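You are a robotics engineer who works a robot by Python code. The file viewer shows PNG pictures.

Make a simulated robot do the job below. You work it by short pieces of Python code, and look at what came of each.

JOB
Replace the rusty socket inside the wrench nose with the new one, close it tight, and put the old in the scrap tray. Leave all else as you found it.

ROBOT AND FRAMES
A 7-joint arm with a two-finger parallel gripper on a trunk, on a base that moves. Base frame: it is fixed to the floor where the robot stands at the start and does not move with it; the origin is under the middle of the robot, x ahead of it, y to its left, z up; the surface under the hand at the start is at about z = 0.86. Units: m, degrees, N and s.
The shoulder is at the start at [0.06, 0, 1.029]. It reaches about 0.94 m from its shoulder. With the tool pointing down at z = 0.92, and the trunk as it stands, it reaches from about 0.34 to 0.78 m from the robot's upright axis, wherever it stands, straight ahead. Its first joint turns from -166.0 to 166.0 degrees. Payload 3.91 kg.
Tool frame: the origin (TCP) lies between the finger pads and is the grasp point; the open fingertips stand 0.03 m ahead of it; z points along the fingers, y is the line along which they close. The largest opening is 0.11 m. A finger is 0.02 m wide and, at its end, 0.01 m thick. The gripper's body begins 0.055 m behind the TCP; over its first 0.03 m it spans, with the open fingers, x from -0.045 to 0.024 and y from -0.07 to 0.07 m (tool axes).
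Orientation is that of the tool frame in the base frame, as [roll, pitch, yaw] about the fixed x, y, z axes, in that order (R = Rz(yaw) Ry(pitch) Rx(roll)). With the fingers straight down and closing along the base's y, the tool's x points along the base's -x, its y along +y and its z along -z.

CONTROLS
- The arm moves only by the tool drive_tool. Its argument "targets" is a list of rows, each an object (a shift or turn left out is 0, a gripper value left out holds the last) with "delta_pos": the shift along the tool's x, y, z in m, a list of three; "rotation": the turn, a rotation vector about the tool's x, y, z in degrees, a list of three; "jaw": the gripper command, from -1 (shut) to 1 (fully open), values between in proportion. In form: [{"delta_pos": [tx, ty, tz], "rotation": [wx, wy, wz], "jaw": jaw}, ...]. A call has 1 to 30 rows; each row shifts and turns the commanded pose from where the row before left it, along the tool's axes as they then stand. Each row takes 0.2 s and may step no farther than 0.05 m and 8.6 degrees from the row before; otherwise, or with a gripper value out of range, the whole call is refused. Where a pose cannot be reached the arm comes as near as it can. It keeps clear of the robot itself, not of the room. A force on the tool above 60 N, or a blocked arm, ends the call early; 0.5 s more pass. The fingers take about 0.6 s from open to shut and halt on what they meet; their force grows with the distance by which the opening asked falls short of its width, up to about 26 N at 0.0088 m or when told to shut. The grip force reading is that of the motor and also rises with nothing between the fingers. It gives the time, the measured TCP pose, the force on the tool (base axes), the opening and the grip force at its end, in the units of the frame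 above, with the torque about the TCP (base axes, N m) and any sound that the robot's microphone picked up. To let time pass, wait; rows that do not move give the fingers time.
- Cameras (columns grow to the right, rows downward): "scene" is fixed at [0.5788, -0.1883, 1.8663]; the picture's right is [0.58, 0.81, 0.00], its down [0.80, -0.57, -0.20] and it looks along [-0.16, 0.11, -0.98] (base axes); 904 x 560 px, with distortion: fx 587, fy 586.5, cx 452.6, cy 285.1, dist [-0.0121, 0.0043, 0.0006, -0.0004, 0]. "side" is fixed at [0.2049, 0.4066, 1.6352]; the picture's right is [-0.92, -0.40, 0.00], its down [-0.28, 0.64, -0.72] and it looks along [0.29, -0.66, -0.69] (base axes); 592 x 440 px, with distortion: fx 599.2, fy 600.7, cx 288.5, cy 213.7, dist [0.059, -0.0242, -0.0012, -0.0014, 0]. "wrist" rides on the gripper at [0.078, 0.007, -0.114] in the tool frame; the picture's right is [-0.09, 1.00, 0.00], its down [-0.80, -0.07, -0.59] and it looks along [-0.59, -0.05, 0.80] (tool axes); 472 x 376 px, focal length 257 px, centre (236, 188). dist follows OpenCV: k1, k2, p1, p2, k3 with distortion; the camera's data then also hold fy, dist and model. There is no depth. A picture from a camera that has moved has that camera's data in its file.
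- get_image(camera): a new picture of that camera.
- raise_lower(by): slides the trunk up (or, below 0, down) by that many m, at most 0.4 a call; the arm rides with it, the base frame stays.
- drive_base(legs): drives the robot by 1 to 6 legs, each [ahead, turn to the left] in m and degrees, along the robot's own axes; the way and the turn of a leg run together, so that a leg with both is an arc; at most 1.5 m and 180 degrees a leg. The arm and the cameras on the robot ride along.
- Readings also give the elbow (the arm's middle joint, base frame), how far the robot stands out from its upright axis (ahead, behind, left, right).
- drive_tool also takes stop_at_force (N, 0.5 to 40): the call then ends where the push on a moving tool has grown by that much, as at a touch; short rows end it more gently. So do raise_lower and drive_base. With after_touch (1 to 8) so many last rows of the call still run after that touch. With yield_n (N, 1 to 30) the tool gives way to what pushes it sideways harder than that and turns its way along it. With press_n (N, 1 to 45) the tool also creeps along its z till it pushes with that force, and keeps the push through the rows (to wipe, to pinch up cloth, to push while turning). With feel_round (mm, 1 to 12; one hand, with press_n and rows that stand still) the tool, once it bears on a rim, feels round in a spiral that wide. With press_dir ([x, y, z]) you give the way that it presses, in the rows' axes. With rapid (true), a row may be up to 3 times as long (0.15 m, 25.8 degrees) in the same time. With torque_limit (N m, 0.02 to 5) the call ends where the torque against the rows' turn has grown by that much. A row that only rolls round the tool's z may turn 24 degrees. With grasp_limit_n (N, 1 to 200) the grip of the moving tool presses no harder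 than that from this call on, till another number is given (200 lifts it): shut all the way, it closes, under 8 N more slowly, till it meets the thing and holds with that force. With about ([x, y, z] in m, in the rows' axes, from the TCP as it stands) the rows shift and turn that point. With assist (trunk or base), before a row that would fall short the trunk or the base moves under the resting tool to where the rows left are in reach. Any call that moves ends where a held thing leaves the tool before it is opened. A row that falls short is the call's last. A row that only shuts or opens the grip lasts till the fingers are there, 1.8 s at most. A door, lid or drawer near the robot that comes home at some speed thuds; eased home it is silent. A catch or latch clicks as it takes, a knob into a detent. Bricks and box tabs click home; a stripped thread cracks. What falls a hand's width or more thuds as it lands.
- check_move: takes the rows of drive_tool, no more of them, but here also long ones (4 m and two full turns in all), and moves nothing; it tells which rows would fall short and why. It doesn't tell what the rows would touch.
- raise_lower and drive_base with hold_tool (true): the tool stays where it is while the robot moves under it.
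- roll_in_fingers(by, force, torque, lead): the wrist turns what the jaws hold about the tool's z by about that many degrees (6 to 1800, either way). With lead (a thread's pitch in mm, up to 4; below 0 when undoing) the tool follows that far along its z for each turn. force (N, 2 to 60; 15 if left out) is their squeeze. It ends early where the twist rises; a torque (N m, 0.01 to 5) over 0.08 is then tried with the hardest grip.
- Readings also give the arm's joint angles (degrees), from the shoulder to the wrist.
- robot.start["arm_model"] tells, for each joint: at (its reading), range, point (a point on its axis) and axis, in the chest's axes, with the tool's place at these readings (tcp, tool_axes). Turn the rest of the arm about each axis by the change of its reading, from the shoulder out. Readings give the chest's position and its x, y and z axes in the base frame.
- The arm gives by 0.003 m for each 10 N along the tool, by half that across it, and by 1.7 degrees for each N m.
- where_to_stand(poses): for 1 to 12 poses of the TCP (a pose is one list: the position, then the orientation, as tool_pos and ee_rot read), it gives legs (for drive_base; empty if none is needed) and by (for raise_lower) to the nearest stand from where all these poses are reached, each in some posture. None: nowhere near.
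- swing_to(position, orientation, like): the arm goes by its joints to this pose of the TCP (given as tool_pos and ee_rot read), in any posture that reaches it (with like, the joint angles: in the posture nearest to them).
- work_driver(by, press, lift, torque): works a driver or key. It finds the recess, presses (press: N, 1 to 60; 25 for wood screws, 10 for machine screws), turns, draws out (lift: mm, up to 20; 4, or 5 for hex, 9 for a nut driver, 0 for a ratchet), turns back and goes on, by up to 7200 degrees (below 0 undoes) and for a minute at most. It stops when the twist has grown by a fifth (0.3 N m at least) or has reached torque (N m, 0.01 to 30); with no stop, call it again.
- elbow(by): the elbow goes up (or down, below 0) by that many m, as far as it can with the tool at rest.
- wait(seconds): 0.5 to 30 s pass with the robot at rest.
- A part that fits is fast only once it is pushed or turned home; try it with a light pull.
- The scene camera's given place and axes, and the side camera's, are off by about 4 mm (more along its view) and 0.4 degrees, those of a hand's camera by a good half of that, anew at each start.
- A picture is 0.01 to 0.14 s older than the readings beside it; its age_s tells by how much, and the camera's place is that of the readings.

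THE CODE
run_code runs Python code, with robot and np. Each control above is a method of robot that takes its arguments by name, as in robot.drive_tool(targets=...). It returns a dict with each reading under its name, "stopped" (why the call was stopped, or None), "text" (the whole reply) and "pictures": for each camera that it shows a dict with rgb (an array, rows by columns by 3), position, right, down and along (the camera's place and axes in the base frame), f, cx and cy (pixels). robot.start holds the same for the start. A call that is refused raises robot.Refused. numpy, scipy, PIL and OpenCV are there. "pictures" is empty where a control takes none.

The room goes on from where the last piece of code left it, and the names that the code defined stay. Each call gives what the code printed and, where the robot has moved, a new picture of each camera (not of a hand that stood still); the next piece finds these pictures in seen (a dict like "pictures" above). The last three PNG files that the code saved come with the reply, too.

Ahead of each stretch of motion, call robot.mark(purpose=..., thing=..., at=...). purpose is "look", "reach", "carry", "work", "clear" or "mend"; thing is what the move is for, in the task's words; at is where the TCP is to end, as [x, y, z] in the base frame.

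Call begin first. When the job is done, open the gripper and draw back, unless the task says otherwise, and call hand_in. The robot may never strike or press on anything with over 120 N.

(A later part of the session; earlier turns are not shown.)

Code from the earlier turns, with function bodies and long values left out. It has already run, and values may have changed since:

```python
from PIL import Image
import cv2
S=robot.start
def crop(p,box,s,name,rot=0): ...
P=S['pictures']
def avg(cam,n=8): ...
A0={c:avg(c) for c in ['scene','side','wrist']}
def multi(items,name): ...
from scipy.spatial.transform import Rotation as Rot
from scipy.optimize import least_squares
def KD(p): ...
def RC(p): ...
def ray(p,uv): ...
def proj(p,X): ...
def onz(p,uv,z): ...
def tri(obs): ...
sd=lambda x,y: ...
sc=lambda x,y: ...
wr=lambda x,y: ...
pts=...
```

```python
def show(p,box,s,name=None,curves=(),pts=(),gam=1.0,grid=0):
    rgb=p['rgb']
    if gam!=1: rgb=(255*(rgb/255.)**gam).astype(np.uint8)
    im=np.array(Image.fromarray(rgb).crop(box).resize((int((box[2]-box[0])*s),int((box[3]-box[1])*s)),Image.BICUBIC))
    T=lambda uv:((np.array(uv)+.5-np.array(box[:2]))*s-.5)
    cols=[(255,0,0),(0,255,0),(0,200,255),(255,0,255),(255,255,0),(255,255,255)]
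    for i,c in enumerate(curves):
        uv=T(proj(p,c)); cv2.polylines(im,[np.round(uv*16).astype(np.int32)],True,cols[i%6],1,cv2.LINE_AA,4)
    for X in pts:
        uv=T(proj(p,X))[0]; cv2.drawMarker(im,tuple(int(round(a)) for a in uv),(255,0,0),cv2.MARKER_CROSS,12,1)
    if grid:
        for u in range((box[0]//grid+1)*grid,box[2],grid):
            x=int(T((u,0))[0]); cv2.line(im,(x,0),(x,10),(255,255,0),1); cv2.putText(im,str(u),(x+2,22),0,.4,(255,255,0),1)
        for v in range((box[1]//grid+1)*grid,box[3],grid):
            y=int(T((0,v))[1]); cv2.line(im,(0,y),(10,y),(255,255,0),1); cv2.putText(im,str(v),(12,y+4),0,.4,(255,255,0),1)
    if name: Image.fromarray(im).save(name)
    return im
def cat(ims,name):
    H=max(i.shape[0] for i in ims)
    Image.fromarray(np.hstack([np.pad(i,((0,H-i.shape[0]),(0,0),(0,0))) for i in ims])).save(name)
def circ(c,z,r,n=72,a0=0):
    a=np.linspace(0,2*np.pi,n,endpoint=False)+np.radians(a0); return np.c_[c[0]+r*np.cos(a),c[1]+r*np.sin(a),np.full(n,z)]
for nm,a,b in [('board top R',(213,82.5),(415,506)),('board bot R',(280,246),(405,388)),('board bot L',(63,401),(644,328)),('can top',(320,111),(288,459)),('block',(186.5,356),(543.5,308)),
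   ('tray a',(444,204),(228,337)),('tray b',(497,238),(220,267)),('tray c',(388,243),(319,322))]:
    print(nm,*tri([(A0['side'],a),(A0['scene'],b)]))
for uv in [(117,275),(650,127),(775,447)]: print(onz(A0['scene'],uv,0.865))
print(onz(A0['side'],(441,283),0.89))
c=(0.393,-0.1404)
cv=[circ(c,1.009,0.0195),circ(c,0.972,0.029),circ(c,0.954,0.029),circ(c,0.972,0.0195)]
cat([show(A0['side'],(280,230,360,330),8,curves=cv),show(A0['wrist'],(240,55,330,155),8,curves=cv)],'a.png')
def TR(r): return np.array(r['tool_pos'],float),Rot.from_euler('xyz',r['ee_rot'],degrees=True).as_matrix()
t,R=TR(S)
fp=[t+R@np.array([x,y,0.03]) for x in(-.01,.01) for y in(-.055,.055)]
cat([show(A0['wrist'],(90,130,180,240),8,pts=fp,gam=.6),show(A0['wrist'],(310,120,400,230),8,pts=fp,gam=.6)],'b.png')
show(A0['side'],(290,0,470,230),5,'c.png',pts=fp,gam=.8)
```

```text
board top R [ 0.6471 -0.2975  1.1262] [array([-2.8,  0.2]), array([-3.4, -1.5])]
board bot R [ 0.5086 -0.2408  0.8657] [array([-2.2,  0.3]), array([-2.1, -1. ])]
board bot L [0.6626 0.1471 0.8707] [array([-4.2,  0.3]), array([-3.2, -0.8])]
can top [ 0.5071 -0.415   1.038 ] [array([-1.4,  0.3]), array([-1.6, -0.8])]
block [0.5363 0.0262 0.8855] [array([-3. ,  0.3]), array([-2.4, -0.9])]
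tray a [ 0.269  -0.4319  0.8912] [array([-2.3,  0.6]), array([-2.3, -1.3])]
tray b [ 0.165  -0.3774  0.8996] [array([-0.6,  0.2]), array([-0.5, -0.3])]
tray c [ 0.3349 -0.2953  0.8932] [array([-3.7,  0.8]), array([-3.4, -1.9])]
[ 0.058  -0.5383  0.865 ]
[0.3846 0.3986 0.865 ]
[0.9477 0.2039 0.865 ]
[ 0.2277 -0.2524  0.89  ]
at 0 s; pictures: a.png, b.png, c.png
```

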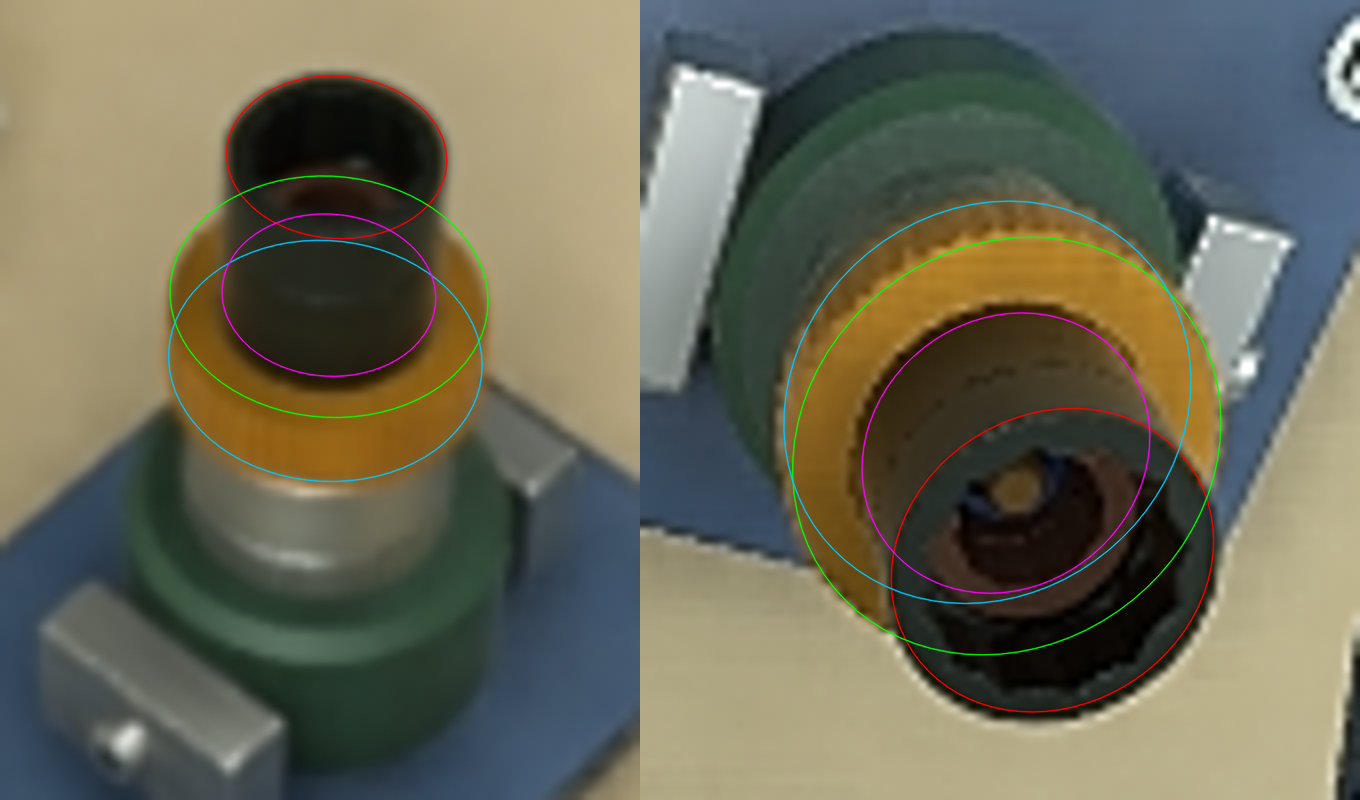

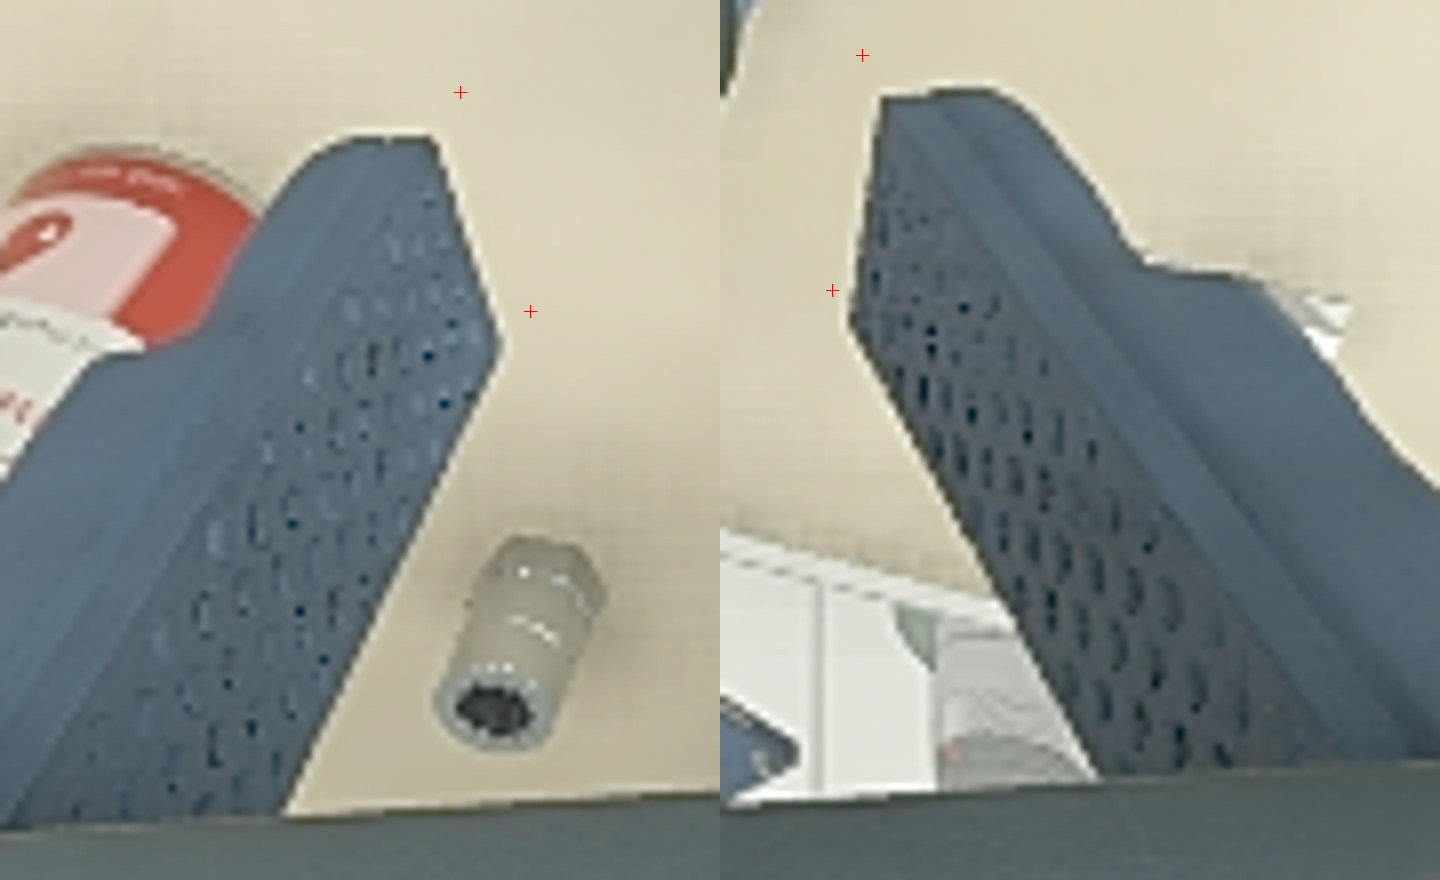

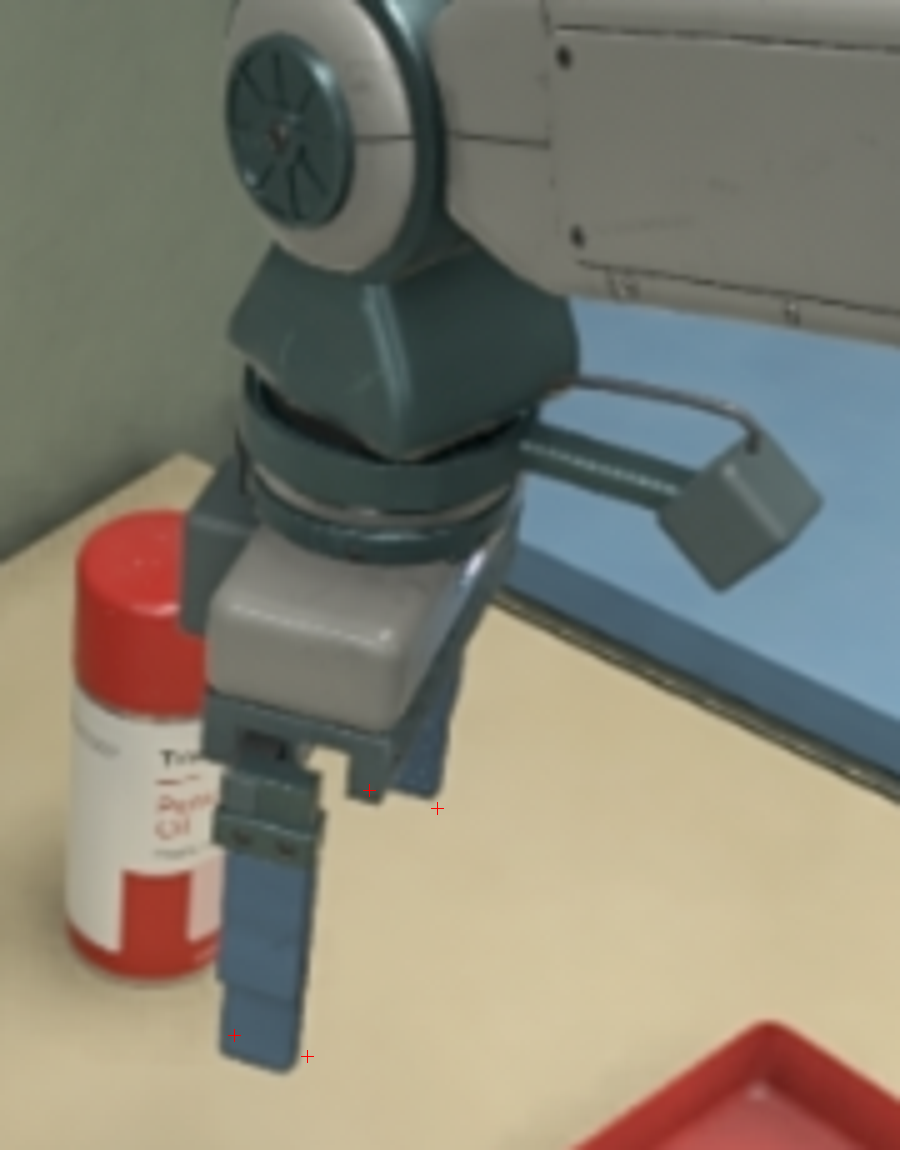

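```python
last=S
LOG=[]
def Rz(yaw): return Rot.from_euler('xyz',[180,0,yaw],degrees=True).as_matrix()
def jaw_of(w): return float(np.clip(w/0.11*2-1,-1,1))
def rep(r):
    global last
    last=r; LOG.append({k:v for k,v in r.items() if k!='pictures'})
    print('t',r['time'],'pos',r['tool_pos'],'rot',r['ee_rot'],'F',r['contact_force'],'T',r['torque'],'w',r['gripper_width'],'g',r['grasp_force'],'j7',r['joint angles'][-1],'stop',r['stopped'])
    return r
def rows_for(poses,jaws=None,start=None):
    t,R=start if start is not None else TR(last)
    rows=[]
    for i,(p,Q) in enumerate(poses):
        row={'delta_pos':[float(a) for a in R.T@(p-t)],'rotation':[float(a) for a in Rot.from_matrix(R.T@Q).as_rotvec(degrees=True)]}
        if jaws is not None and jaws[i] is not None: row['jaw']=float(jaws[i])
        rows.append(row); t,R=p,Q
    return rows
def yaw_now():
    t,R=TR(last); return np.degrees(np.arctan2(R[1,0],R[0,0]))%360
def plan(wps,step=0.035,rstep=7.5,blend=0.02):
    # wps: list of (pos,yaw); rounded corners, eased ends
    t,R=TR(last); y0=yaw_now()
    Q=[np.r_[t,y0]]
    for p,y in wps:
        y=Q[-1][3] if y is None else Q[-1][3]+((y-Q[-1][3]+180)%360-180)
        Q.append(np.r_[np.array(p,float),y])
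    D=[Q[0]]
    for i in range(1,len(Q)-1):
        a,b,c=Q[i-1],Q[i],Q[i+1]
        fa=min(.45,blend/max(1e-6,np.linalg.norm((a-b)[:3]))); fc=min(.45,blend/max(1e-6,np.linalg.norm((c-b)[:3])))
        p0=b+(a-b)*fa;p2=b+(c-b)*fc
        for s in np.linspace(0,1,12): D.append((1-s)**2*p0+2*s*(1-s)*b+s*s*p2)
    D.append(Q[-1]); D=np.array(D)
    d=np.diff(D,axis=0); L=np.r_[0,np.cumsum(np.maximum(np.linalg.norm(d[:,:3],axis=1)/step,np.abs(d[:,3])/rstep)+1e-9)]
    n=max(2,int(np.ceil(L[-1]+1.6)))
    w=np.ones(n); w[0]=w[-1]=.4
    if n>3: w[1]=w[-2]=.8
    s=np.cumsum(w)/w.sum()*L[-1]
    X=np.array([np.interp(s,L,D[:,k]) for k in range(4)]).T
    tilt=Rot.from_matrix(R@Rz(y0).T).as_rotvec()
    return [(x[:3],Rot.from_rotvec(tilt*(1-si/L[-1])).as_matrix()@Rz(x[3])) for x,si in zip(X,s)]
def go(wps,w=None,step=0.035,rstep=7.5,blend=0.02,hold=0,wfrom=0,**kw):
    ps=plan(wps,step,rstep,blend)
    ps+= [ps[-1]]*hold
    jaws=None if w is None else [jaw_of(w) if i>=wfrom else None for i in range(len(ps))]
    return rep(robot.drive_tool(targets=rows_for(ps,jaws),**kw))
VIEWS=[]
def snap(n=6,cams=('scene','side','wrist')):
    A={c:avg(c,n) for c in cams}; A['pose']=TR(last); VIEWS.append(A); return A
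A0['pose']=TR(S); VIEWS.append(A0)
robot.mark(purpose='reach',thing='ring nut of the wrench nose',at=[0.393,-0.139,0.975])
r=go([((0.393,-0.139,1.06),161)],w=0.08)
print(r['text'])
A1=snap()
c=(0.393,-0.1404)
cv=[circ(c,1.008,0.02),circ(c,0.970,0.03),circ(c,0.952,0.03),circ(c,0.970,0.02)]
show(A1['wrist'],(120,20,360,240),5,'a.png',curves=cv,gam=.8)
show(A1['side'],(260,130,400,330),5,'b.png',gam=.8)
```

```text
t 1.5 pos [0.3929, -0.1376, 1.0607] rot [179.8, -0.2, 160.9] F [0.3, -0.5, 0.1] T [0.03, 0.02, -0.02] w 0.0798 g 0.1 j7 -3.8 stop None
time: 1.5
tool_pos: [0.3929, -0.1376, 1.0607]
ee_rot: [179.8, -0.2, 160.9]
contact_force: [0.3, -0.5, 0.1]
torque: [0.03, 0.02, -0.02]
gripper_width: 0.0798
grasp_force: 0.1
joint angles: [20.9, 0.2, -1.8, 119.8, 0.2, 60.1, -3.8]
elbow: [0.0965, -0.0155, 1.4077]
joints allow a turn about the tool's z of: [170.0, -160.0]
trunk travel left (down, up): [-0.474, 0.136]
robot x, y, heading: [-0.0021, -0.0021, 0.1]
stands out: [0.447, 0.25, 0.258, 0.258]
chest position: [-0.0001, 0.0006, 1.0286]
chest axes: [[1.0, 0.0, 0.0], [0.0, 1.0, 0.0], [0.0, 0.0, 1.0]]
at 2 s; pictures: scene, wrist, side, a.png, b.png
```

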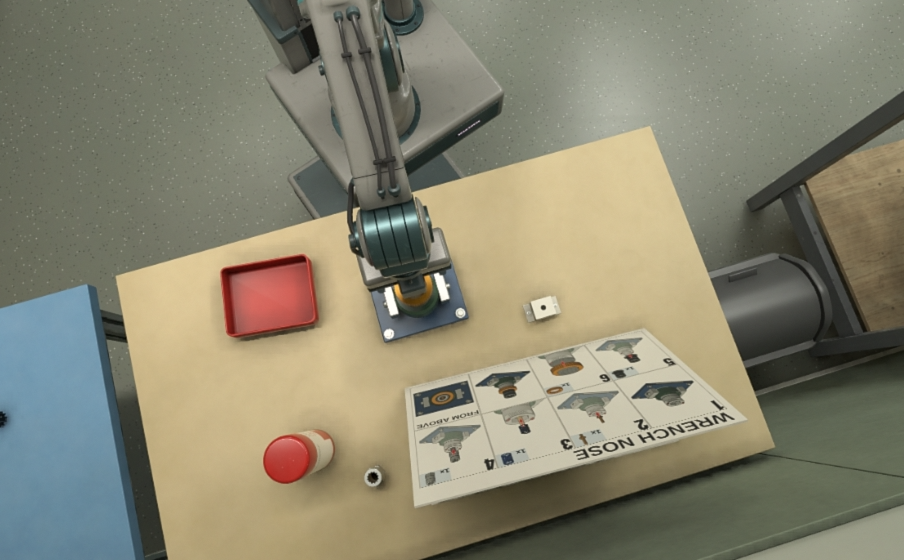

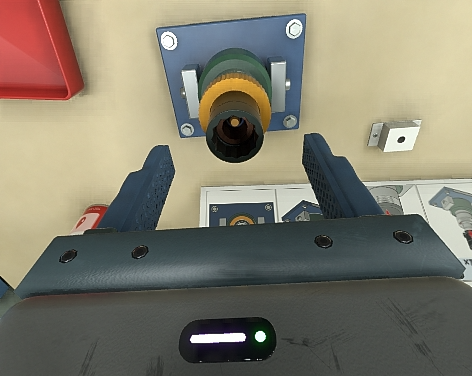

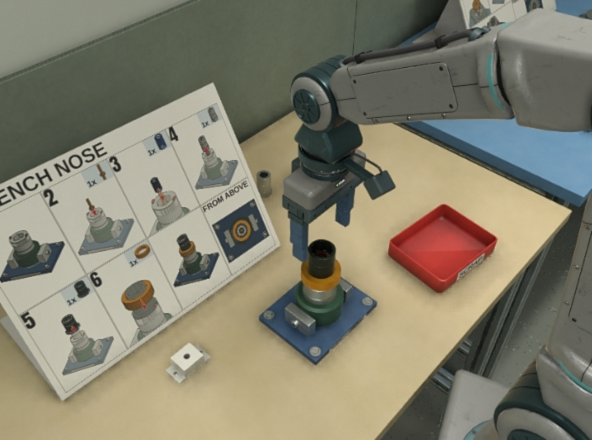

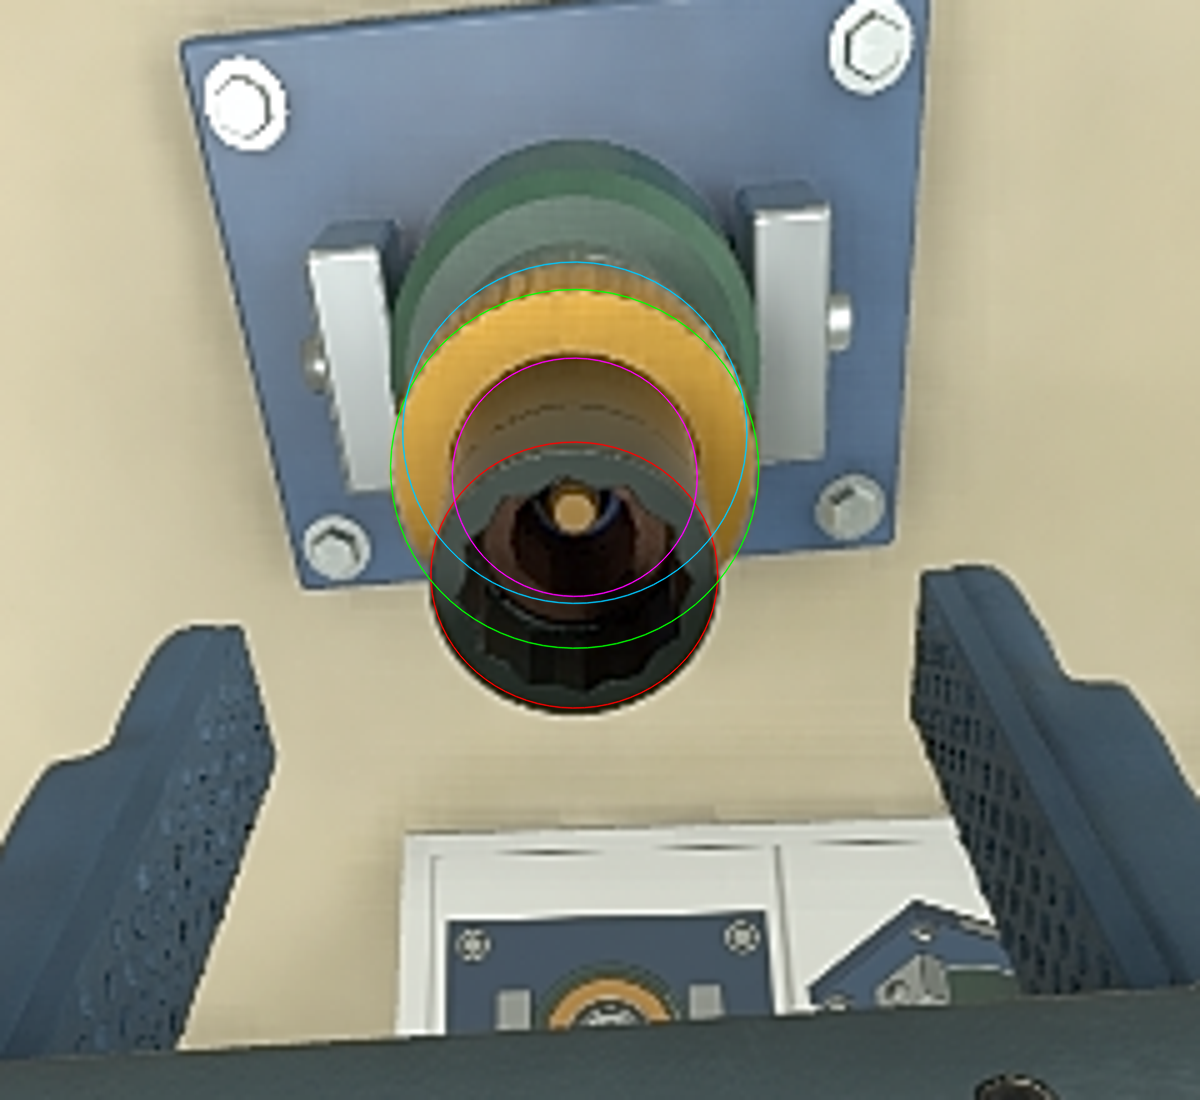

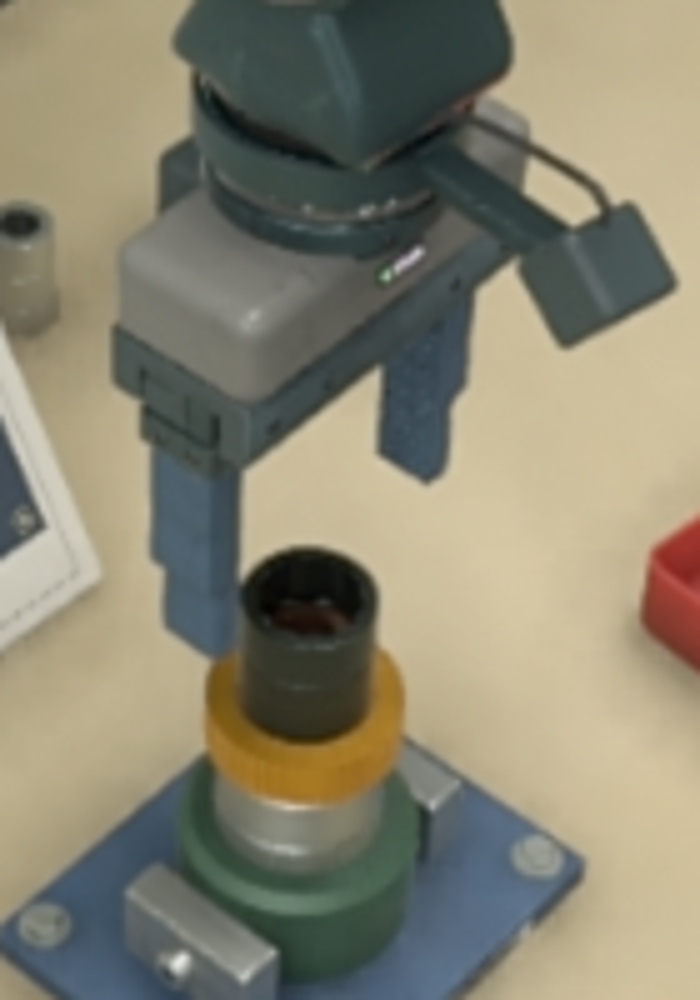

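```python
w1=lambda x,y:(120+x/5-.5,20+y/5-.5)
s1=lambda x,y:(260+x/5-.5,130+y/5-.5)
for A in (A0,A1):
    t,R=A['pose'];p=A['wrist']; print(R.T@(p['position']-t), Rot.from_matrix(RC(p)@R).as_rotvec(degrees=True))
OBS=[] # (name, view idx, cam, uv, sigma)
for k,v in pts.items():
    for cn,uv in zip(['side','scene','wrist'],v):
        if uv: OBS.append((k,0,cn,uv,.4))
OBS+=[('pin',0,'scene',sc(472,398),.3),('pin',0,'wrist',wr(485,580),.3),('pin',1,'wrist',w1(574,512),.3),('top',1,'wrist',w1(575,581),.6),
('b4',1,'wrist',w1(244,105),.4),('b1',1,'wrist',w1(872,46),.4),('b2',1,'wrist',w1(852,509),.4),('b3',1,'wrist',w1(335,549),.4),
('c4',0,'wrist',wr(217,110),.5),('c1',0,'wrist',wr(766,277),.5),('c3',0,'wrist',wr(120,570),.4),
('c4',1,'wrist',w1(180,45),.5),('c3',1,'wrist',w1(302,589),.4),('c2',1,'wrist',w1(895,543),.4),
('c1',0,'scene',sc(803,117),.4),('c2',0,'scene',sc(979,700),.5),('c3',0,'scene',sc(226,918),.5),
('c1',0,'side',sd(526,1097),.5),('c2',0,'side',sd(70,735),.5),('c4',0,'side',sd(1019,617),.5),
('blk',0,'side',(747/4-.5,70+1145/4-.5),.4),('blk',1,'wrist',(400.8,139.3),.7),('blk',0,'scene',(543.3,307.7),.7)]
FOB=[((1,-1),.11,0,'wrist',(144.0,147.0),.5),((-1,-1),.11,0,'wrist',(152.4,173.0),.5),((1,1),.11,0,'wrist',(329.5,131.6),.5),((-1,1),.11,0,'wrist',(325.5,159.5),.5),
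((1,-1),.0798,1,'wrist',w1(243,627),.5),((-1,-1),.0798,1,'wrist',w1(276,757),.5),((1,1),.0798,1,'wrist',w1(921,572),.5),((-1,1),.0798,1,'wrist',w1(910,712),.5),
((1,-1),.0798,1,'side',s1(424,485),.7),((-1,-1),.0798,1,'side',s1(377,450),.7)]
def corr(A,cam,x):
    p=dict(A[cam]); i={'wrist':0,'side':6,'scene':12}[cam]
    R=RC(p); p['position']=np.array(p['position'])+R.T@x[i:i+3]
    R2=Rot.from_rotvec(x[i+3:i+6]).as_matrix()@R
    p['right'],p['down'],p['along']=R2; return p
EXTRA=[]
def BA(verbose=True):
    global CAL,PT
    names=sorted({o[0] for o in OBS})
    X0=[tri([(VIEWS[o[1]][o[2]],o[3]) for o in OBS if o[0]==n])[0] for n in names]
    x0=np.r_[np.zeros(18),0.028,0.01,np.ravel(X0)]
    def res(x):
        P=dict(zip(names,x[20:].reshape(-1,3)));out=[];C={}
        def cam(v,c):
            if (v,c) not in C: C[v,c]=corr(VIEWS[v],c,x)
            return C[v,c]
        for n,v,c,uv,s in OBS: out+=list((proj(cam(v,c),P[n])[0]-uv)/s)
        for (sx,sy),w,v,c,uv,s in FOB:
            t,R=VIEWS[v]['pose']; out+=list((proj(cam(v,c),t+R@np.array([sx*x[19],sy*w/2,x[18]]))[0]-uv)/s)
        out+=list(x[:18]/np.r_[.002,.002,.003,[np.radians(.25)]*3,.004,.004,.007,[np.radians(.4)]*3,.004,.004,.007,[np.radians(.4)]*3])
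        out+=[(x[18]-.03)/.004,(x[19]-.01)/.001]
        out+=list((P['top'][:2]-P['pin'][:2])/.0005)+list(((P['b1']+P['b2']+P['b3']+P['b4'])[:2]/4-P['pin'][:2])/.0005)
        for g in 'bc':
            z=np.array([P[g+str(i)][2] for i in (1,2,3,4)]); out+=list((z-z.mean())/.0003)
        for f in EXTRA: out+=list(f(P,x))
        return np.array(out)
    s=least_squares(res,x0,x_scale=.001,loss='soft_l1')
    cov=np.linalg.inv(s.jac.T@s.jac); sg=np.sqrt(np.diag(cov))
    CAL=s.x[:20];PT=dict(zip(names,s.x[20:].reshape(-1,3)))
    print('rms',np.sqrt(np.mean(s.fun**2)))
    for i,c in enumerate(['wrist','side','scene']): print(c,CAL[6*i:6*i+3]*1000,np.degrees(CAL[6*i+3:6*i+6]))
    print('finger',CAL[18:20],sg[18:20])
    for i,n in enumerate(names): print(n,PT[n],sg[20+3*i:23+3*i])
    for i,o in enumerate(OBS+FOB):
        if np.abs(s.fun[2*i:2*i+2]).max()>2: print('bad',o,s.fun[2*i:2*i+2])
BA()
```

```text
[ 0.0764  0.0063 -0.1153] [ 27.5969  30.2251 -91.4543]
[ 0.0763  0.0051 -0.1134] [ 27.6334  30.1456 -91.4588]
rms 0.6596678258604937
wrist [ 0.6501 -1.0831  1.9329] [-0.0573 -0.0772 -0.0146]
side [ 0.5121  0.0204 -6.7948] [ 0.0697  0.0676 -0.0262]
scene [-1.7321  0.12   -3.7603] [ 0.0727  0.2642 -0.2545]
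finger [0.0268 0.0093] [0.0026 0.0002]
b1 [ 0.3687 -0.0635  0.8719] [0.0005 0.0006 0.0032]
b2 [ 0.4596 -0.0955  0.8719] [0.0007 0.0006 0.0033]
b3 [ 0.4173 -0.2155  0.8719] [0.0006 0.0007 0.0033]
b4 [ 0.3265 -0.1832  0.8719] [0.0006 0.0007 0.0032]
blk [0.5365 0.0237 0.8781] [0.0012 0.0009 0.0035]
c1 [ 0.3614 -0.0488  0.8679] [0.0007 0.0008 0.0033]
c2 [ 0.4743 -0.0882  0.8679] [0.0008 0.0006 0.0033]
c3 [ 0.4245 -0.2299  0.868 ] [0.0007 0.0008 0.0033]
c4 [ 0.312  -0.1901  0.868 ] [0.0007 0.0008 0.0033]
new [ 0.5955 -0.3651  0.9029] [0.0014 0.0015 0.0038]
pin [ 0.393  -0.1395  0.9808] [0.0004 0.0004 0.0028]
top [ 0.3928 -0.1394  1.007 ] [0.0005 0.0004 0.0028]
bad ((1, -1), 0.11, 0, 'wrist', (144.0, 147.0), 0.5) [-1.4371 -2.0234]
bad ((-1, -1), 0.11, 0, 'wrist', (152.4, 173.0), 0.5) [-0.8784 -2.1461]
bad ((1, 1), 0.11, 0, 'wrist', (329.5, 131.6), 0.5) [-2.1974 -0.9973]
bad ((-1, -1), 0.0798, 1, 'wrist', (174.7, 170.9), 0.5) [2.3613 1.6144]
at 2 s; pictures: none, as the robot has not moved
```

```python
g=robot.get_image(camera='wrist'); print(g.keys()); print(g.get('text'))
for i in range(3):
    p=robot.get_image(camera='wrist')['pictures']['wrist']; print(p['position'],p['right'],p['along'])
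print(seen['wrist']['position'],last['pictures'].keys())
AM=S['arm_model']
def FK(r):
    q=np.radians(np.array(r['joint angles'])-AM['at'])
    T=np.eye(4)
    for qi,pt,ax in zip(q,AM['point'],AM['axis']):
        ax=np.array(ax)/np.linalg.norm(ax);Ri=Rot.from_rotvec(ax*qi).as_matrix();M=np.eye(4);M[:3,:3]=Ri;M[:3,3]=pt-Ri@np.array(pt);T=T@M
    C=np.array(r['chest axes']).T
    return np.array(r['chest position'])+C@(T@np.r_[AM['tcp'],1])[:3], C@T[:3,:3]@np.array(AM['tool_axes']).T
for r_,A in ((S,A0),(last,A1)):
    t,R=FK(r_); print(t,Rot.from_matrix(R).as_euler('xyz',degrees=True),r_['tool_pos'],r_['ee_rot'],R.T@(A['wrist']['position']-t),Rot.from_matrix(RC(A['wrist'])@R).as_rotvec(degrees=True))
```

```text
dict_keys(['stopped', 'text', 'taken', 'pictures'])
taken
[ 0.3227 -0.1083  1.1744] [0.4085 0.9128 0.0033] [ 0.5412 -0.2392 -0.8062]
[ 0.3227 -0.1083  1.1744] [0.4085 0.9128 0.0033] [ 0.5412 -0.2392 -0.8062]
[ 0.3227 -0.1083  1.1744] [0.4085 0.9128 0.0033] [ 0.5412 -0.2392 -0.8062]
[ 0.3227 -0.1083  1.1744] dict_keys([])
[ 0.3649 -0.1901  1.1329] [179.9706  -0.0088 179.9438] [0.3646, -0.1911, 1.1322] [-180.0, 0.0, 180.0] [ 0.0768  0.0053 -0.1146] [ 27.5931  30.2369 -91.3894]
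[ 0.393  -0.1381  1.0613] [179.8281  -0.0881 161.0087] [0.3929, -0.1376, 1.0607] [179.8, -0.2, 160.9] [ 0.0763  0.0056 -0.113 ] [ 27.5418  30.0737 -91.591 ]
at 2 s; pictures: none, as the robot has not moved
```

```python
def TR(r):
    t1,R1=np.array(r['tool_pos'],float),Rot.from_euler('xyz',r['ee_rot'],degrees=True).as_matrix()
    t2,R2=FK(r)
    if np.linalg.norm(t1-t2)>0.003: return t1,R1
    return (t1+t2)/2,Rot.from_matrix([R1,R2]).mean().as_matrix()
A0['pose']=TR(S);A1['pose']=TR(last)
NOSE=np.array([0.393,-0.1395])
r=go([((*NOSE,0.982),161)],step=0.025,hold=2)
print(FK(r)[0],TR(r)[0])
A2=snap()
cv=[circ(NOSE,1.007,0.02),circ(NOSE,0.969,0.03),circ(NOSE,0.951,0.03),circ(NOSE,0.969,0.02)]
show(corr(A2,'wrist',CAL),(120,20,360,260),5,'a.png',curves=cv,gam=.8)
show(A2['side'],(260,190,400,350),7,'b.png',gam=.8)
```

```text
t 3.0 pos [0.3935, -0.1394, 0.9818] rot [-179.6, 0.2, 161.0] F [0.3, 0.7, 0.3] T [0.0, -0.02, 0.0] w 0.0798 g 0.1 j7 -3.6 stop None
[ 0.3933 -0.1395  0.9816] [ 0.3934 -0.1394  0.9817]
at 3 s; pictures: scene, wrist, side, a.png, b.png
```

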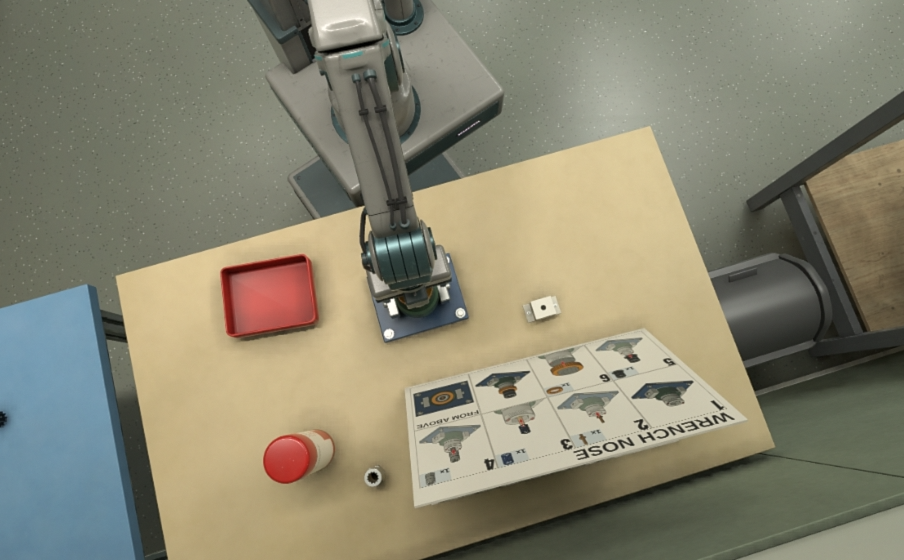

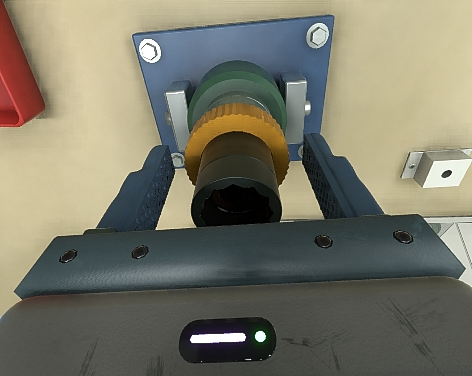

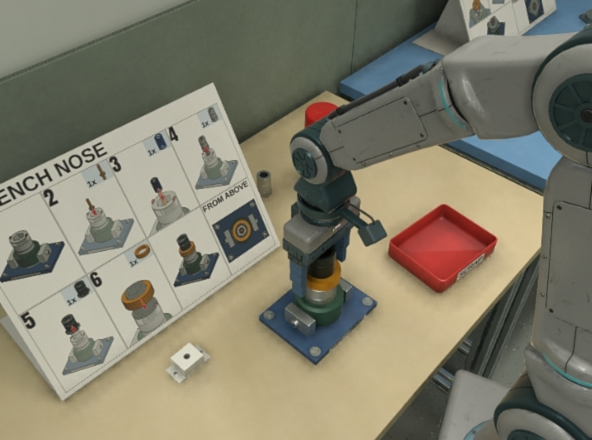

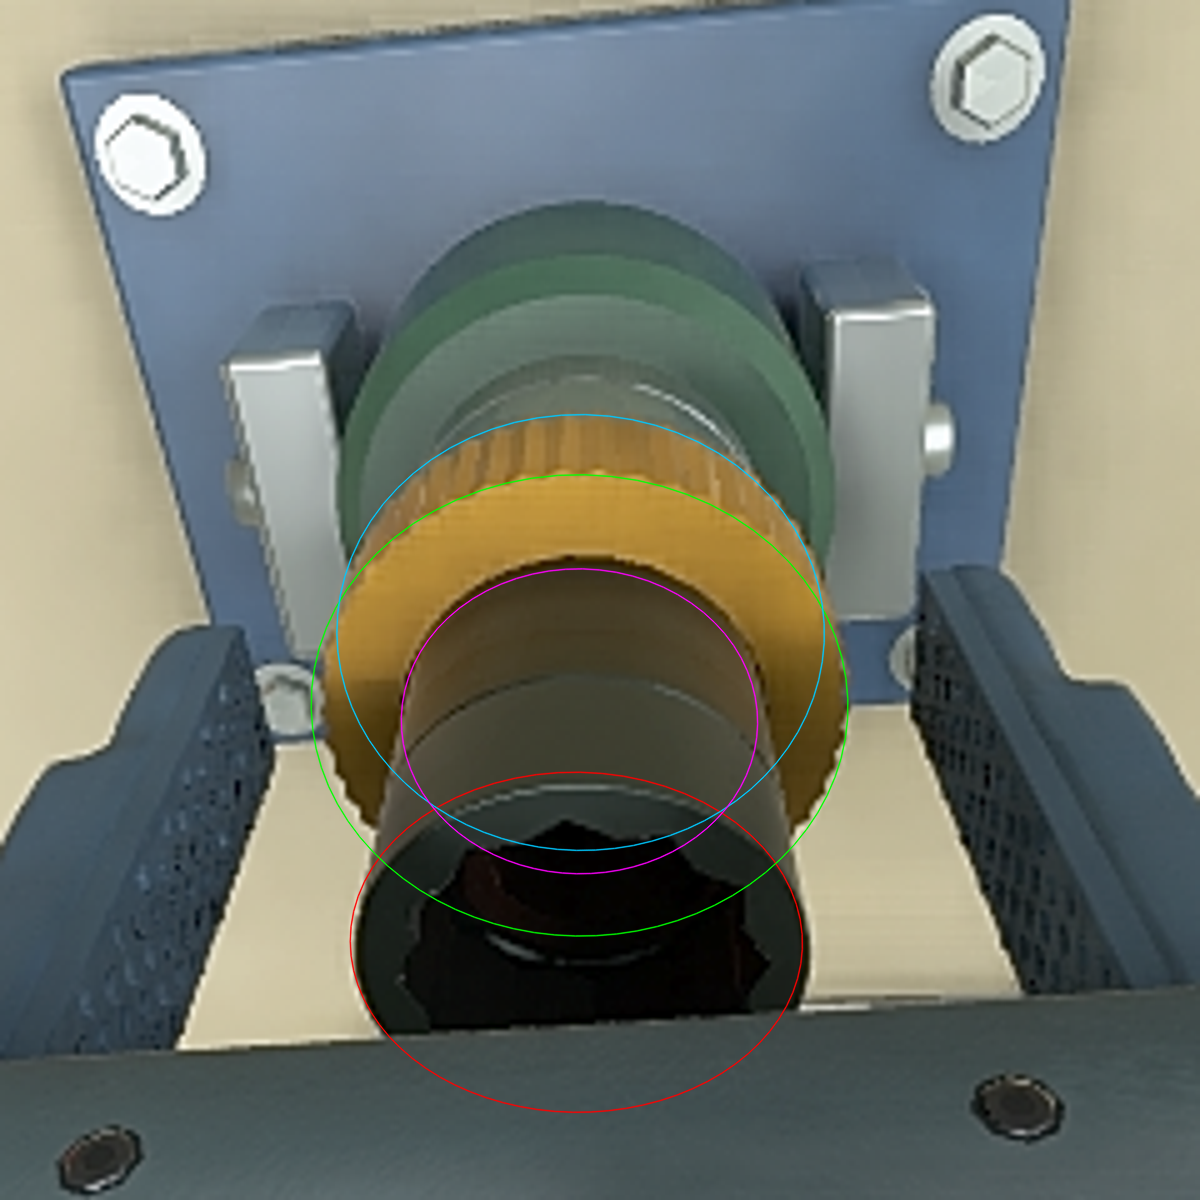

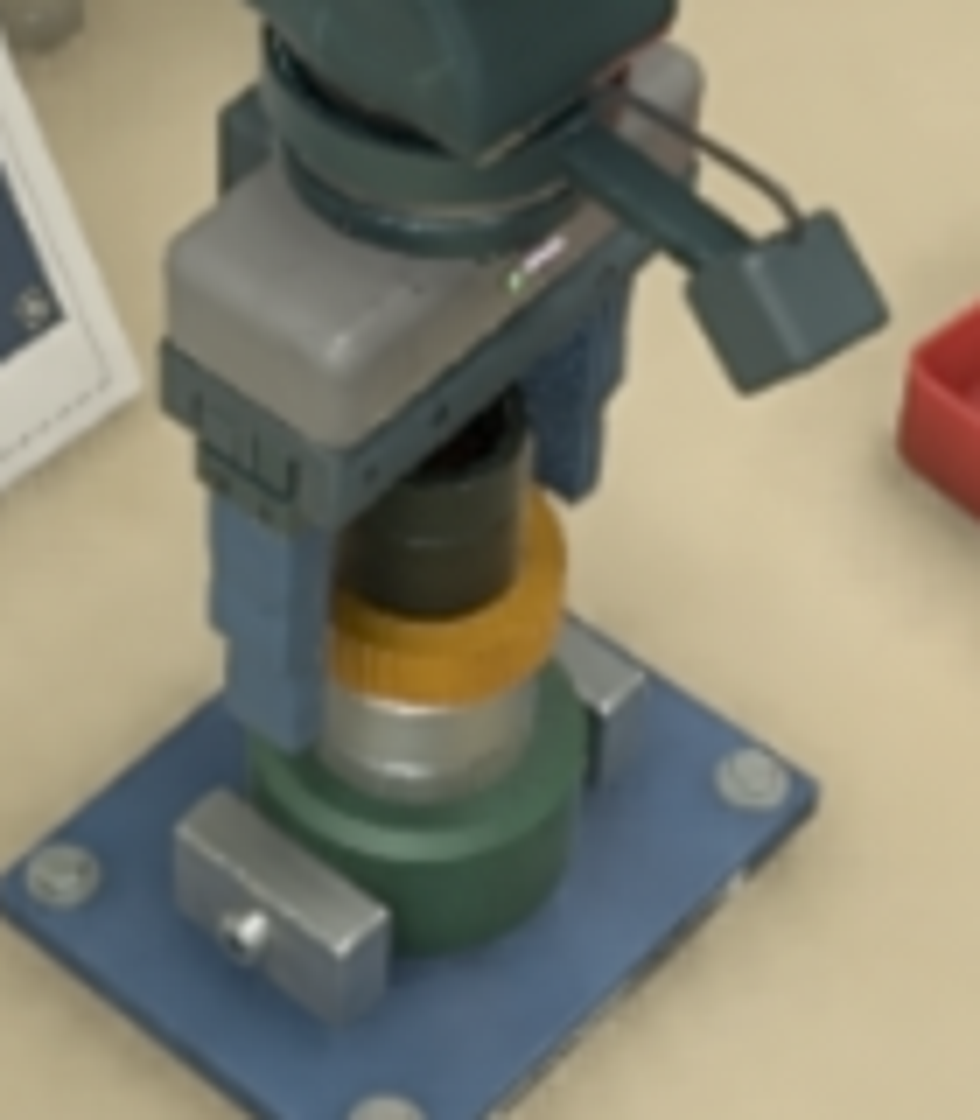

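```python
s2=lambda x,y:(260+x/7-.5,190+y/7-.5)
OBS+=[('b4',2,'wrist',w1(146,157),.4),('b1',2,'wrist',w1(991,81),.4),('b3',2,'wrist',w1(288,701),.6),('c4',2,'wrist',w1(60,79),.6),('top',2,'wrist',w1(583,957),.8)]
FOB+=[((1,-1),.0798,2,'side',s2(575,506),.7),((-1,-1),.0798,2,'side',s2(517,462),2)]
def BA(verbose=True):
    global CAL,PT,MW,POSE,FING
    names=sorted({o[0] for o in OBS}); vs=sorted({o[1] for o in OBS if o[2]=='wrist'})
    X0=[tri([(VIEWS[o[1]][o[2]],o[3]) for o in OBS if o[0]==n])[0] for n in names]
    mg=np.mean([A['pose'][1].T@(A['wrist']['position']-A['pose'][0]) for A in VIEWS],0)
    Rg=Rot.from_matrix([RC(A['wrist'])@A['pose'][1] for A in VIEWS]).mean().as_matrix()
    n0=20+6*len(vs)
    x0=np.r_[np.zeros(18),0.028,0.01,np.zeros(6*len(vs)),np.ravel(X0)]
    def base(v):
        A=VIEWS[v];t,R=A['pose'];R2=RC(A['wrist']).T@Rg;Rm=Rot.from_matrix([R,R,R2]).mean().as_matrix()
        return (2*t+A['wrist']['position']-Rm@mg)/3,Rm
    B={v:base(v) for v in vs}
    def pose(v,x):
        i=20+6*vs.index(v);t,R=B[v];return t+x[i:i+3],Rot.from_rotvec(x[i+3:i+6]).as_matrix()@R
    def mount(x): return mg+Rg.T@x[:3],Rot.from_rotvec(x[3:6]).as_matrix()@Rg
    def res(x):
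        P=dict(zip(names,x[n0:].reshape(-1,3)));out=[];C={}
        m,Rm=mount(x)
        def cam(v,c):
            if (v,c) not in C:
                if c=='wrist':
                    t,R=pose(v,x);p=dict(VIEWS[v][c]);p['position']=t+R@m;p['right'],p['down'],p['along']=Rm@R.T;C[v,c]=p
                else: C[v,c]=corr(VIEWS[v],c,x)
            return C[v,c]
        for n,v,c,uv,s in OBS: out+=list((proj(cam(v,c),P[n])[0]-uv)/s)
        for (sx,sy),w,v,c,uv,s in FOB:
            t,R=pose(v,x); out+=list((proj(cam(v,c),t+R@np.array([sx*x[19],sy*w/2,x[18]]))[0]-uv)/s)
        out+=list(x[:18]/np.r_[.002,.002,.003,[np.radians(.25)]*3,.004,.004,.007,[np.radians(.4)]*3,.004,.004,.007,[np.radians(.4)]*3])
        out+=[(x[18]-.03)/.004,(x[19]-.01)/.001]
        out+=list((x[20:n0].reshape(-1,6)/np.r_[[.0004]*3,[np.radians(.08)]*3]).ravel())
        out+=list((P['top'][:2]-P['pin'][:2])/.0005)+list(((P['b1']+P['b2']+P['b3']+P['b4'])[:2]/4-P['pin'][:2])/.0005)
        for g in 'bc':
            z=np.array([P[g+str(i)][2] for i in (1,2,3,4)]); out+=list((z-z.mean())/.0003)
        for f in EXTRA: out+=list(f(P,x))
        return np.array(out)
    s=least_squares(res,x0,x_scale=.001,loss='soft_l1')
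    sg=np.sqrt(np.diag(np.linalg.inv(s.jac.T@s.jac)))
    CAL=s.x[:20];PT=dict(zip(names,s.x[n0:].reshape(-1,3)));MW=mount(s.x)+(mg,Rg);POSE={v:pose(v,s.x) for v in vs}
    for v in vs: VIEWS[v]['fit']=POSE[v]
    print('rms',np.sqrt(np.mean(s.fun**2)),'mount',MW[0],mg)
    for i,c in enumerate(['wrist','side','scene']): print(c,CAL[6*i:6*i+3]*1000,np.degrees(CAL[6*i+3:6*i+6]))
    print('finger',CAL[18:20],sg[18:20])
    for v in vs: print('pose',v,POSE[v][0],Rot.from_matrix(POSE[v][1]).as_euler('xyz',degrees=True))
    for i,n in enumerate(names): print(n,PT[n],sg[n0+3*i:n0+3+3*i])
    for i,o in enumerate(OBS+FOB):
        if np.abs(s.fun[2*i:2*i+2]).max()>2: print('bad',o,s.fun[2*i:2*i+2])
BA()
def bestpose(A):
    if 'fit' in A: return A['fit']
    t,R=A['pose'];R2=RC(A['wrist']).T@MW[3];Rm=Rot.from_matrix([R,R,R2]).mean().as_matrix()
    return (2*t+A['wrist']['position']-Rm@MW[2])/3,Rm
def CAM(A,c='wrist',tool=False):
    if c!='wrist': return corr(A,c,CAL)
    t,R=(np.zeros(3),np.eye(3)) if tool else bestpose(A)
    p=dict(A[c]);p['position']=t+R@MW[0];p['right'],p['down'],p['along']=MW[1]@R.T;return p
c=PT['top'];z=c[2]
cv=[circ(c,z,0.0198),circ(c,z-.039,0.0297),circ(c,z-.057,0.0297),circ(c,z-.039,0.0207)]
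cat([show(CAM(A2),(160,80,320,240),5,curves=cv,gam=.8),show(CAM(A0,'side'),(280,230,360,330),8,curves=cv)],'a.png')
```

```text
rms 0.40069217024878495 mount [ 0.0762  0.0062 -0.1124] [ 0.0765  0.0057 -0.1138]
wrist [ 0.5027 -0.6102  1.3516] [-0.0203 -0.1169 -0.0662]
side [ 0.7072 -0.068  -2.1211] [ 0.0282  0.0486 -0.0219]
scene [-2.283   0.2992  0.0143] [ 0.0066  0.2532 -0.2632]
finger [0.0266 0.0093] [0.0023 0.0001]
pose 0 [ 0.3649 -0.1903  1.1331] [179.9927   0.0267 179.9981]
pose 1 [ 0.3928 -0.138   1.0607] [179.8079  -0.1969 160.9493]
pose 2 [ 0.3934 -0.1394  0.9815] [-179.6075    0.1638  161.0155]
b1 [ 0.3685 -0.0636  0.8751] [0.0006 0.0005 0.003 ]
b2 [ 0.4588 -0.0955  0.875 ] [0.0009 0.0006 0.003 ]
b3 [ 0.4167 -0.2145  0.875 ] [0.0007 0.0007 0.003 ]
b4 [ 0.3265 -0.1827  0.8751] [0.0005 0.0006 0.003 ]
blk [0.535  0.0229 0.8814] [0.0014 0.001  0.0032]
c1 [ 0.3613 -0.0491  0.8712] [0.0007 0.0007 0.0031]
c2 [ 0.4734 -0.0882  0.8712] [0.001  0.0007 0.0031]
c3 [ 0.4239 -0.2288  0.8713] [0.0008 0.0008 0.0031]
c4 [ 0.3123 -0.1895  0.8712] [0.0006 0.0007 0.0031]
new [ 0.5938 -0.3633  0.9054] [0.0016 0.0015 0.0035]
pin [ 0.3926 -0.1393  0.9829] [0.0006 0.0004 0.0027]
top [ 0.3925 -0.1391  1.0087] [0.0006 0.0004 0.0025]
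at 3 s; pictures: a.png
```

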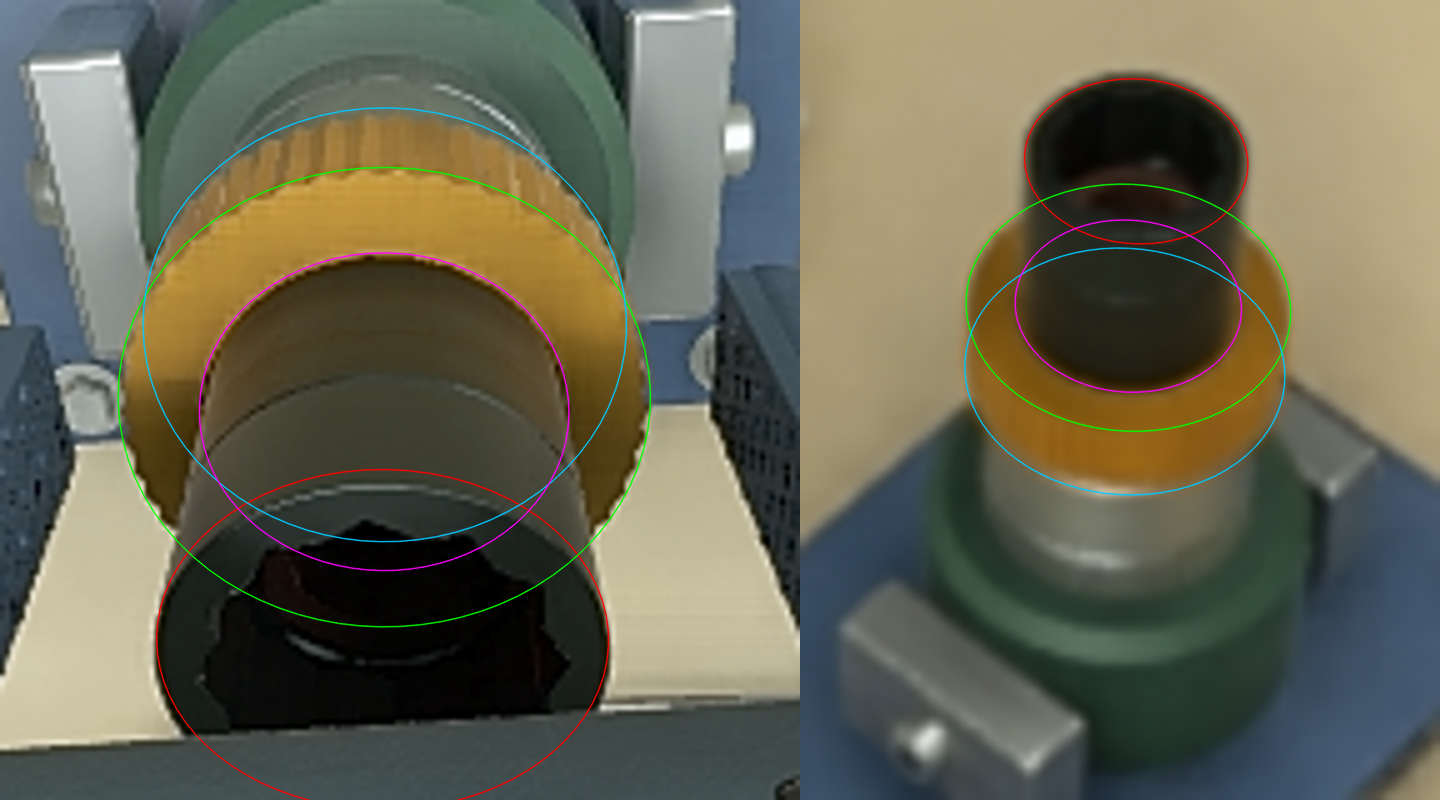

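```python
CMD=(np.array([0.3934,-0.1396,0.9816]),Rot.from_euler('xyz',[180.28,0.15,161],degrees=True).as_matrix())
def yaw_of(R): return np.degrees(np.arctan2(R[1,0],R[0,0]))%360
def plan(wps,step=0.035,rstep=7.5,blend=0.02,start=None):
    t,R=CMD if start is None else start; y0=yaw_of(R)
    Q=[np.r_[t,y0]]
    for p,y in wps:
        y=Q[-1][3] if y is None else Q[-1][3]+((y-Q[-1][3]+180)%360-180)
        Q.append(np.r_[np.array(p,float),y])
    D=[Q[0]]
    for i in range(1,len(Q)-1):
        a,b,c=Q[i-1],Q[i],Q[i+1]
        fa=min(.45,blend/max(1e-6,np.linalg.norm((a-b)[:3]))); fc=min(.45,blend/max(1e-6,np.linalg.norm((c-b)[:3])))
        p0=b+(a-b)*fa;p2=b+(c-b)*fc
        for s in np.linspace(0,1,12): D.append((1-s)**2*p0+2*s*(1-s)*b+s*s*p2)
    D.append(Q[-1]); D=np.array(D)
    d=np.diff(D,axis=0); L=np.r_[0,np.cumsum(np.maximum(np.linalg.norm(d[:,:3],axis=1)/step,np.abs(d[:,3])/rstep)+1e-9)]
    n=max(1,int(np.ceil(L[-1]+1.6))) if L[-1]>.3 else 1
    w=np.ones(n); w[0]=w[-1]=.4
    if n>3: w[1]=w[-2]=.8
    s=np.cumsum(w)/w.sum()*L[-1]
    X=np.array([np.interp(s,L,D[:,k]) for k in range(4)]).T
    tilt=Rot.from_matrix(R@Rz(y0).T).as_rotvec()
    return [(x[:3],Rot.from_rotvec(tilt*(1-si/L[-1])).as_matrix()@Rz(x[3])) for x,si in zip(X,s)]
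def run(ps,jaws=None,**kw):
    global CMD
    r=rep(robot.drive_tool(targets=rows_for(ps,jaws,CMD),**kw))
    CMD=TR(r) if (r['stopped'] or 'press_n' in kw or 'yield_n' in kw) else ps[-1]
    extra(r)
    t,R=TR(r); print('   est',t,Rot.from_matrix(R).as_euler('xyz',degrees=True),'off cmd mm',(t-CMD[0])*1000)
    return r
KNOWN=('time','tool_pos','ee_rot','contact_force','torque:','gripper_width','grasp_force','joint angles','elbow','joints allow','trunk travel','robot x','stands out','chest')
def extra(r):
    for l in r['text'].split('\n'):
        if not l.startswith(KNOWN): print('   >>',l)
def go(wps,w=None,step=0.035,rstep=7.5,blend=0.02,hold=0,wfrom=0,**kw):
    ps=plan(wps,step,rstep,blend); ps+=[ps[-1]]*hold
    return run(ps,None if w is None else [jaw_of(w) if i>=wfrom else None for i in range(len(ps))],**kw)
NOSE=np.array([0.3928,-0.1393])
g=(np.r_[NOSE,0.9812],Rz(161))
r=run([g]*5,[jaw_of(.064),-1,None,None,None])
A3=snap(4)
show(CAM(A3),(120,20,360,260),5,'a.png',curves=cv,gam=.8)
```

```text
t 4.3 pos [0.3934, -0.1396, 0.9819] rot [179.9, -0.1, 161.1] F [0.1, -1.2, 0.6] T [-0.3, 0.16, -0.09] w 0.0582 g 25.6 j7 -4.4 stop None
   >> mean force: [-0.16, -0.26, 0.59]
   est [ 0.393  -0.1394  0.9818] [179.8908  -0.0927 161.0888] off cmd mm [ 0.2115 -0.1262  0.5628]
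at 4 s; pictures: scene, wrist, side, a.png
```

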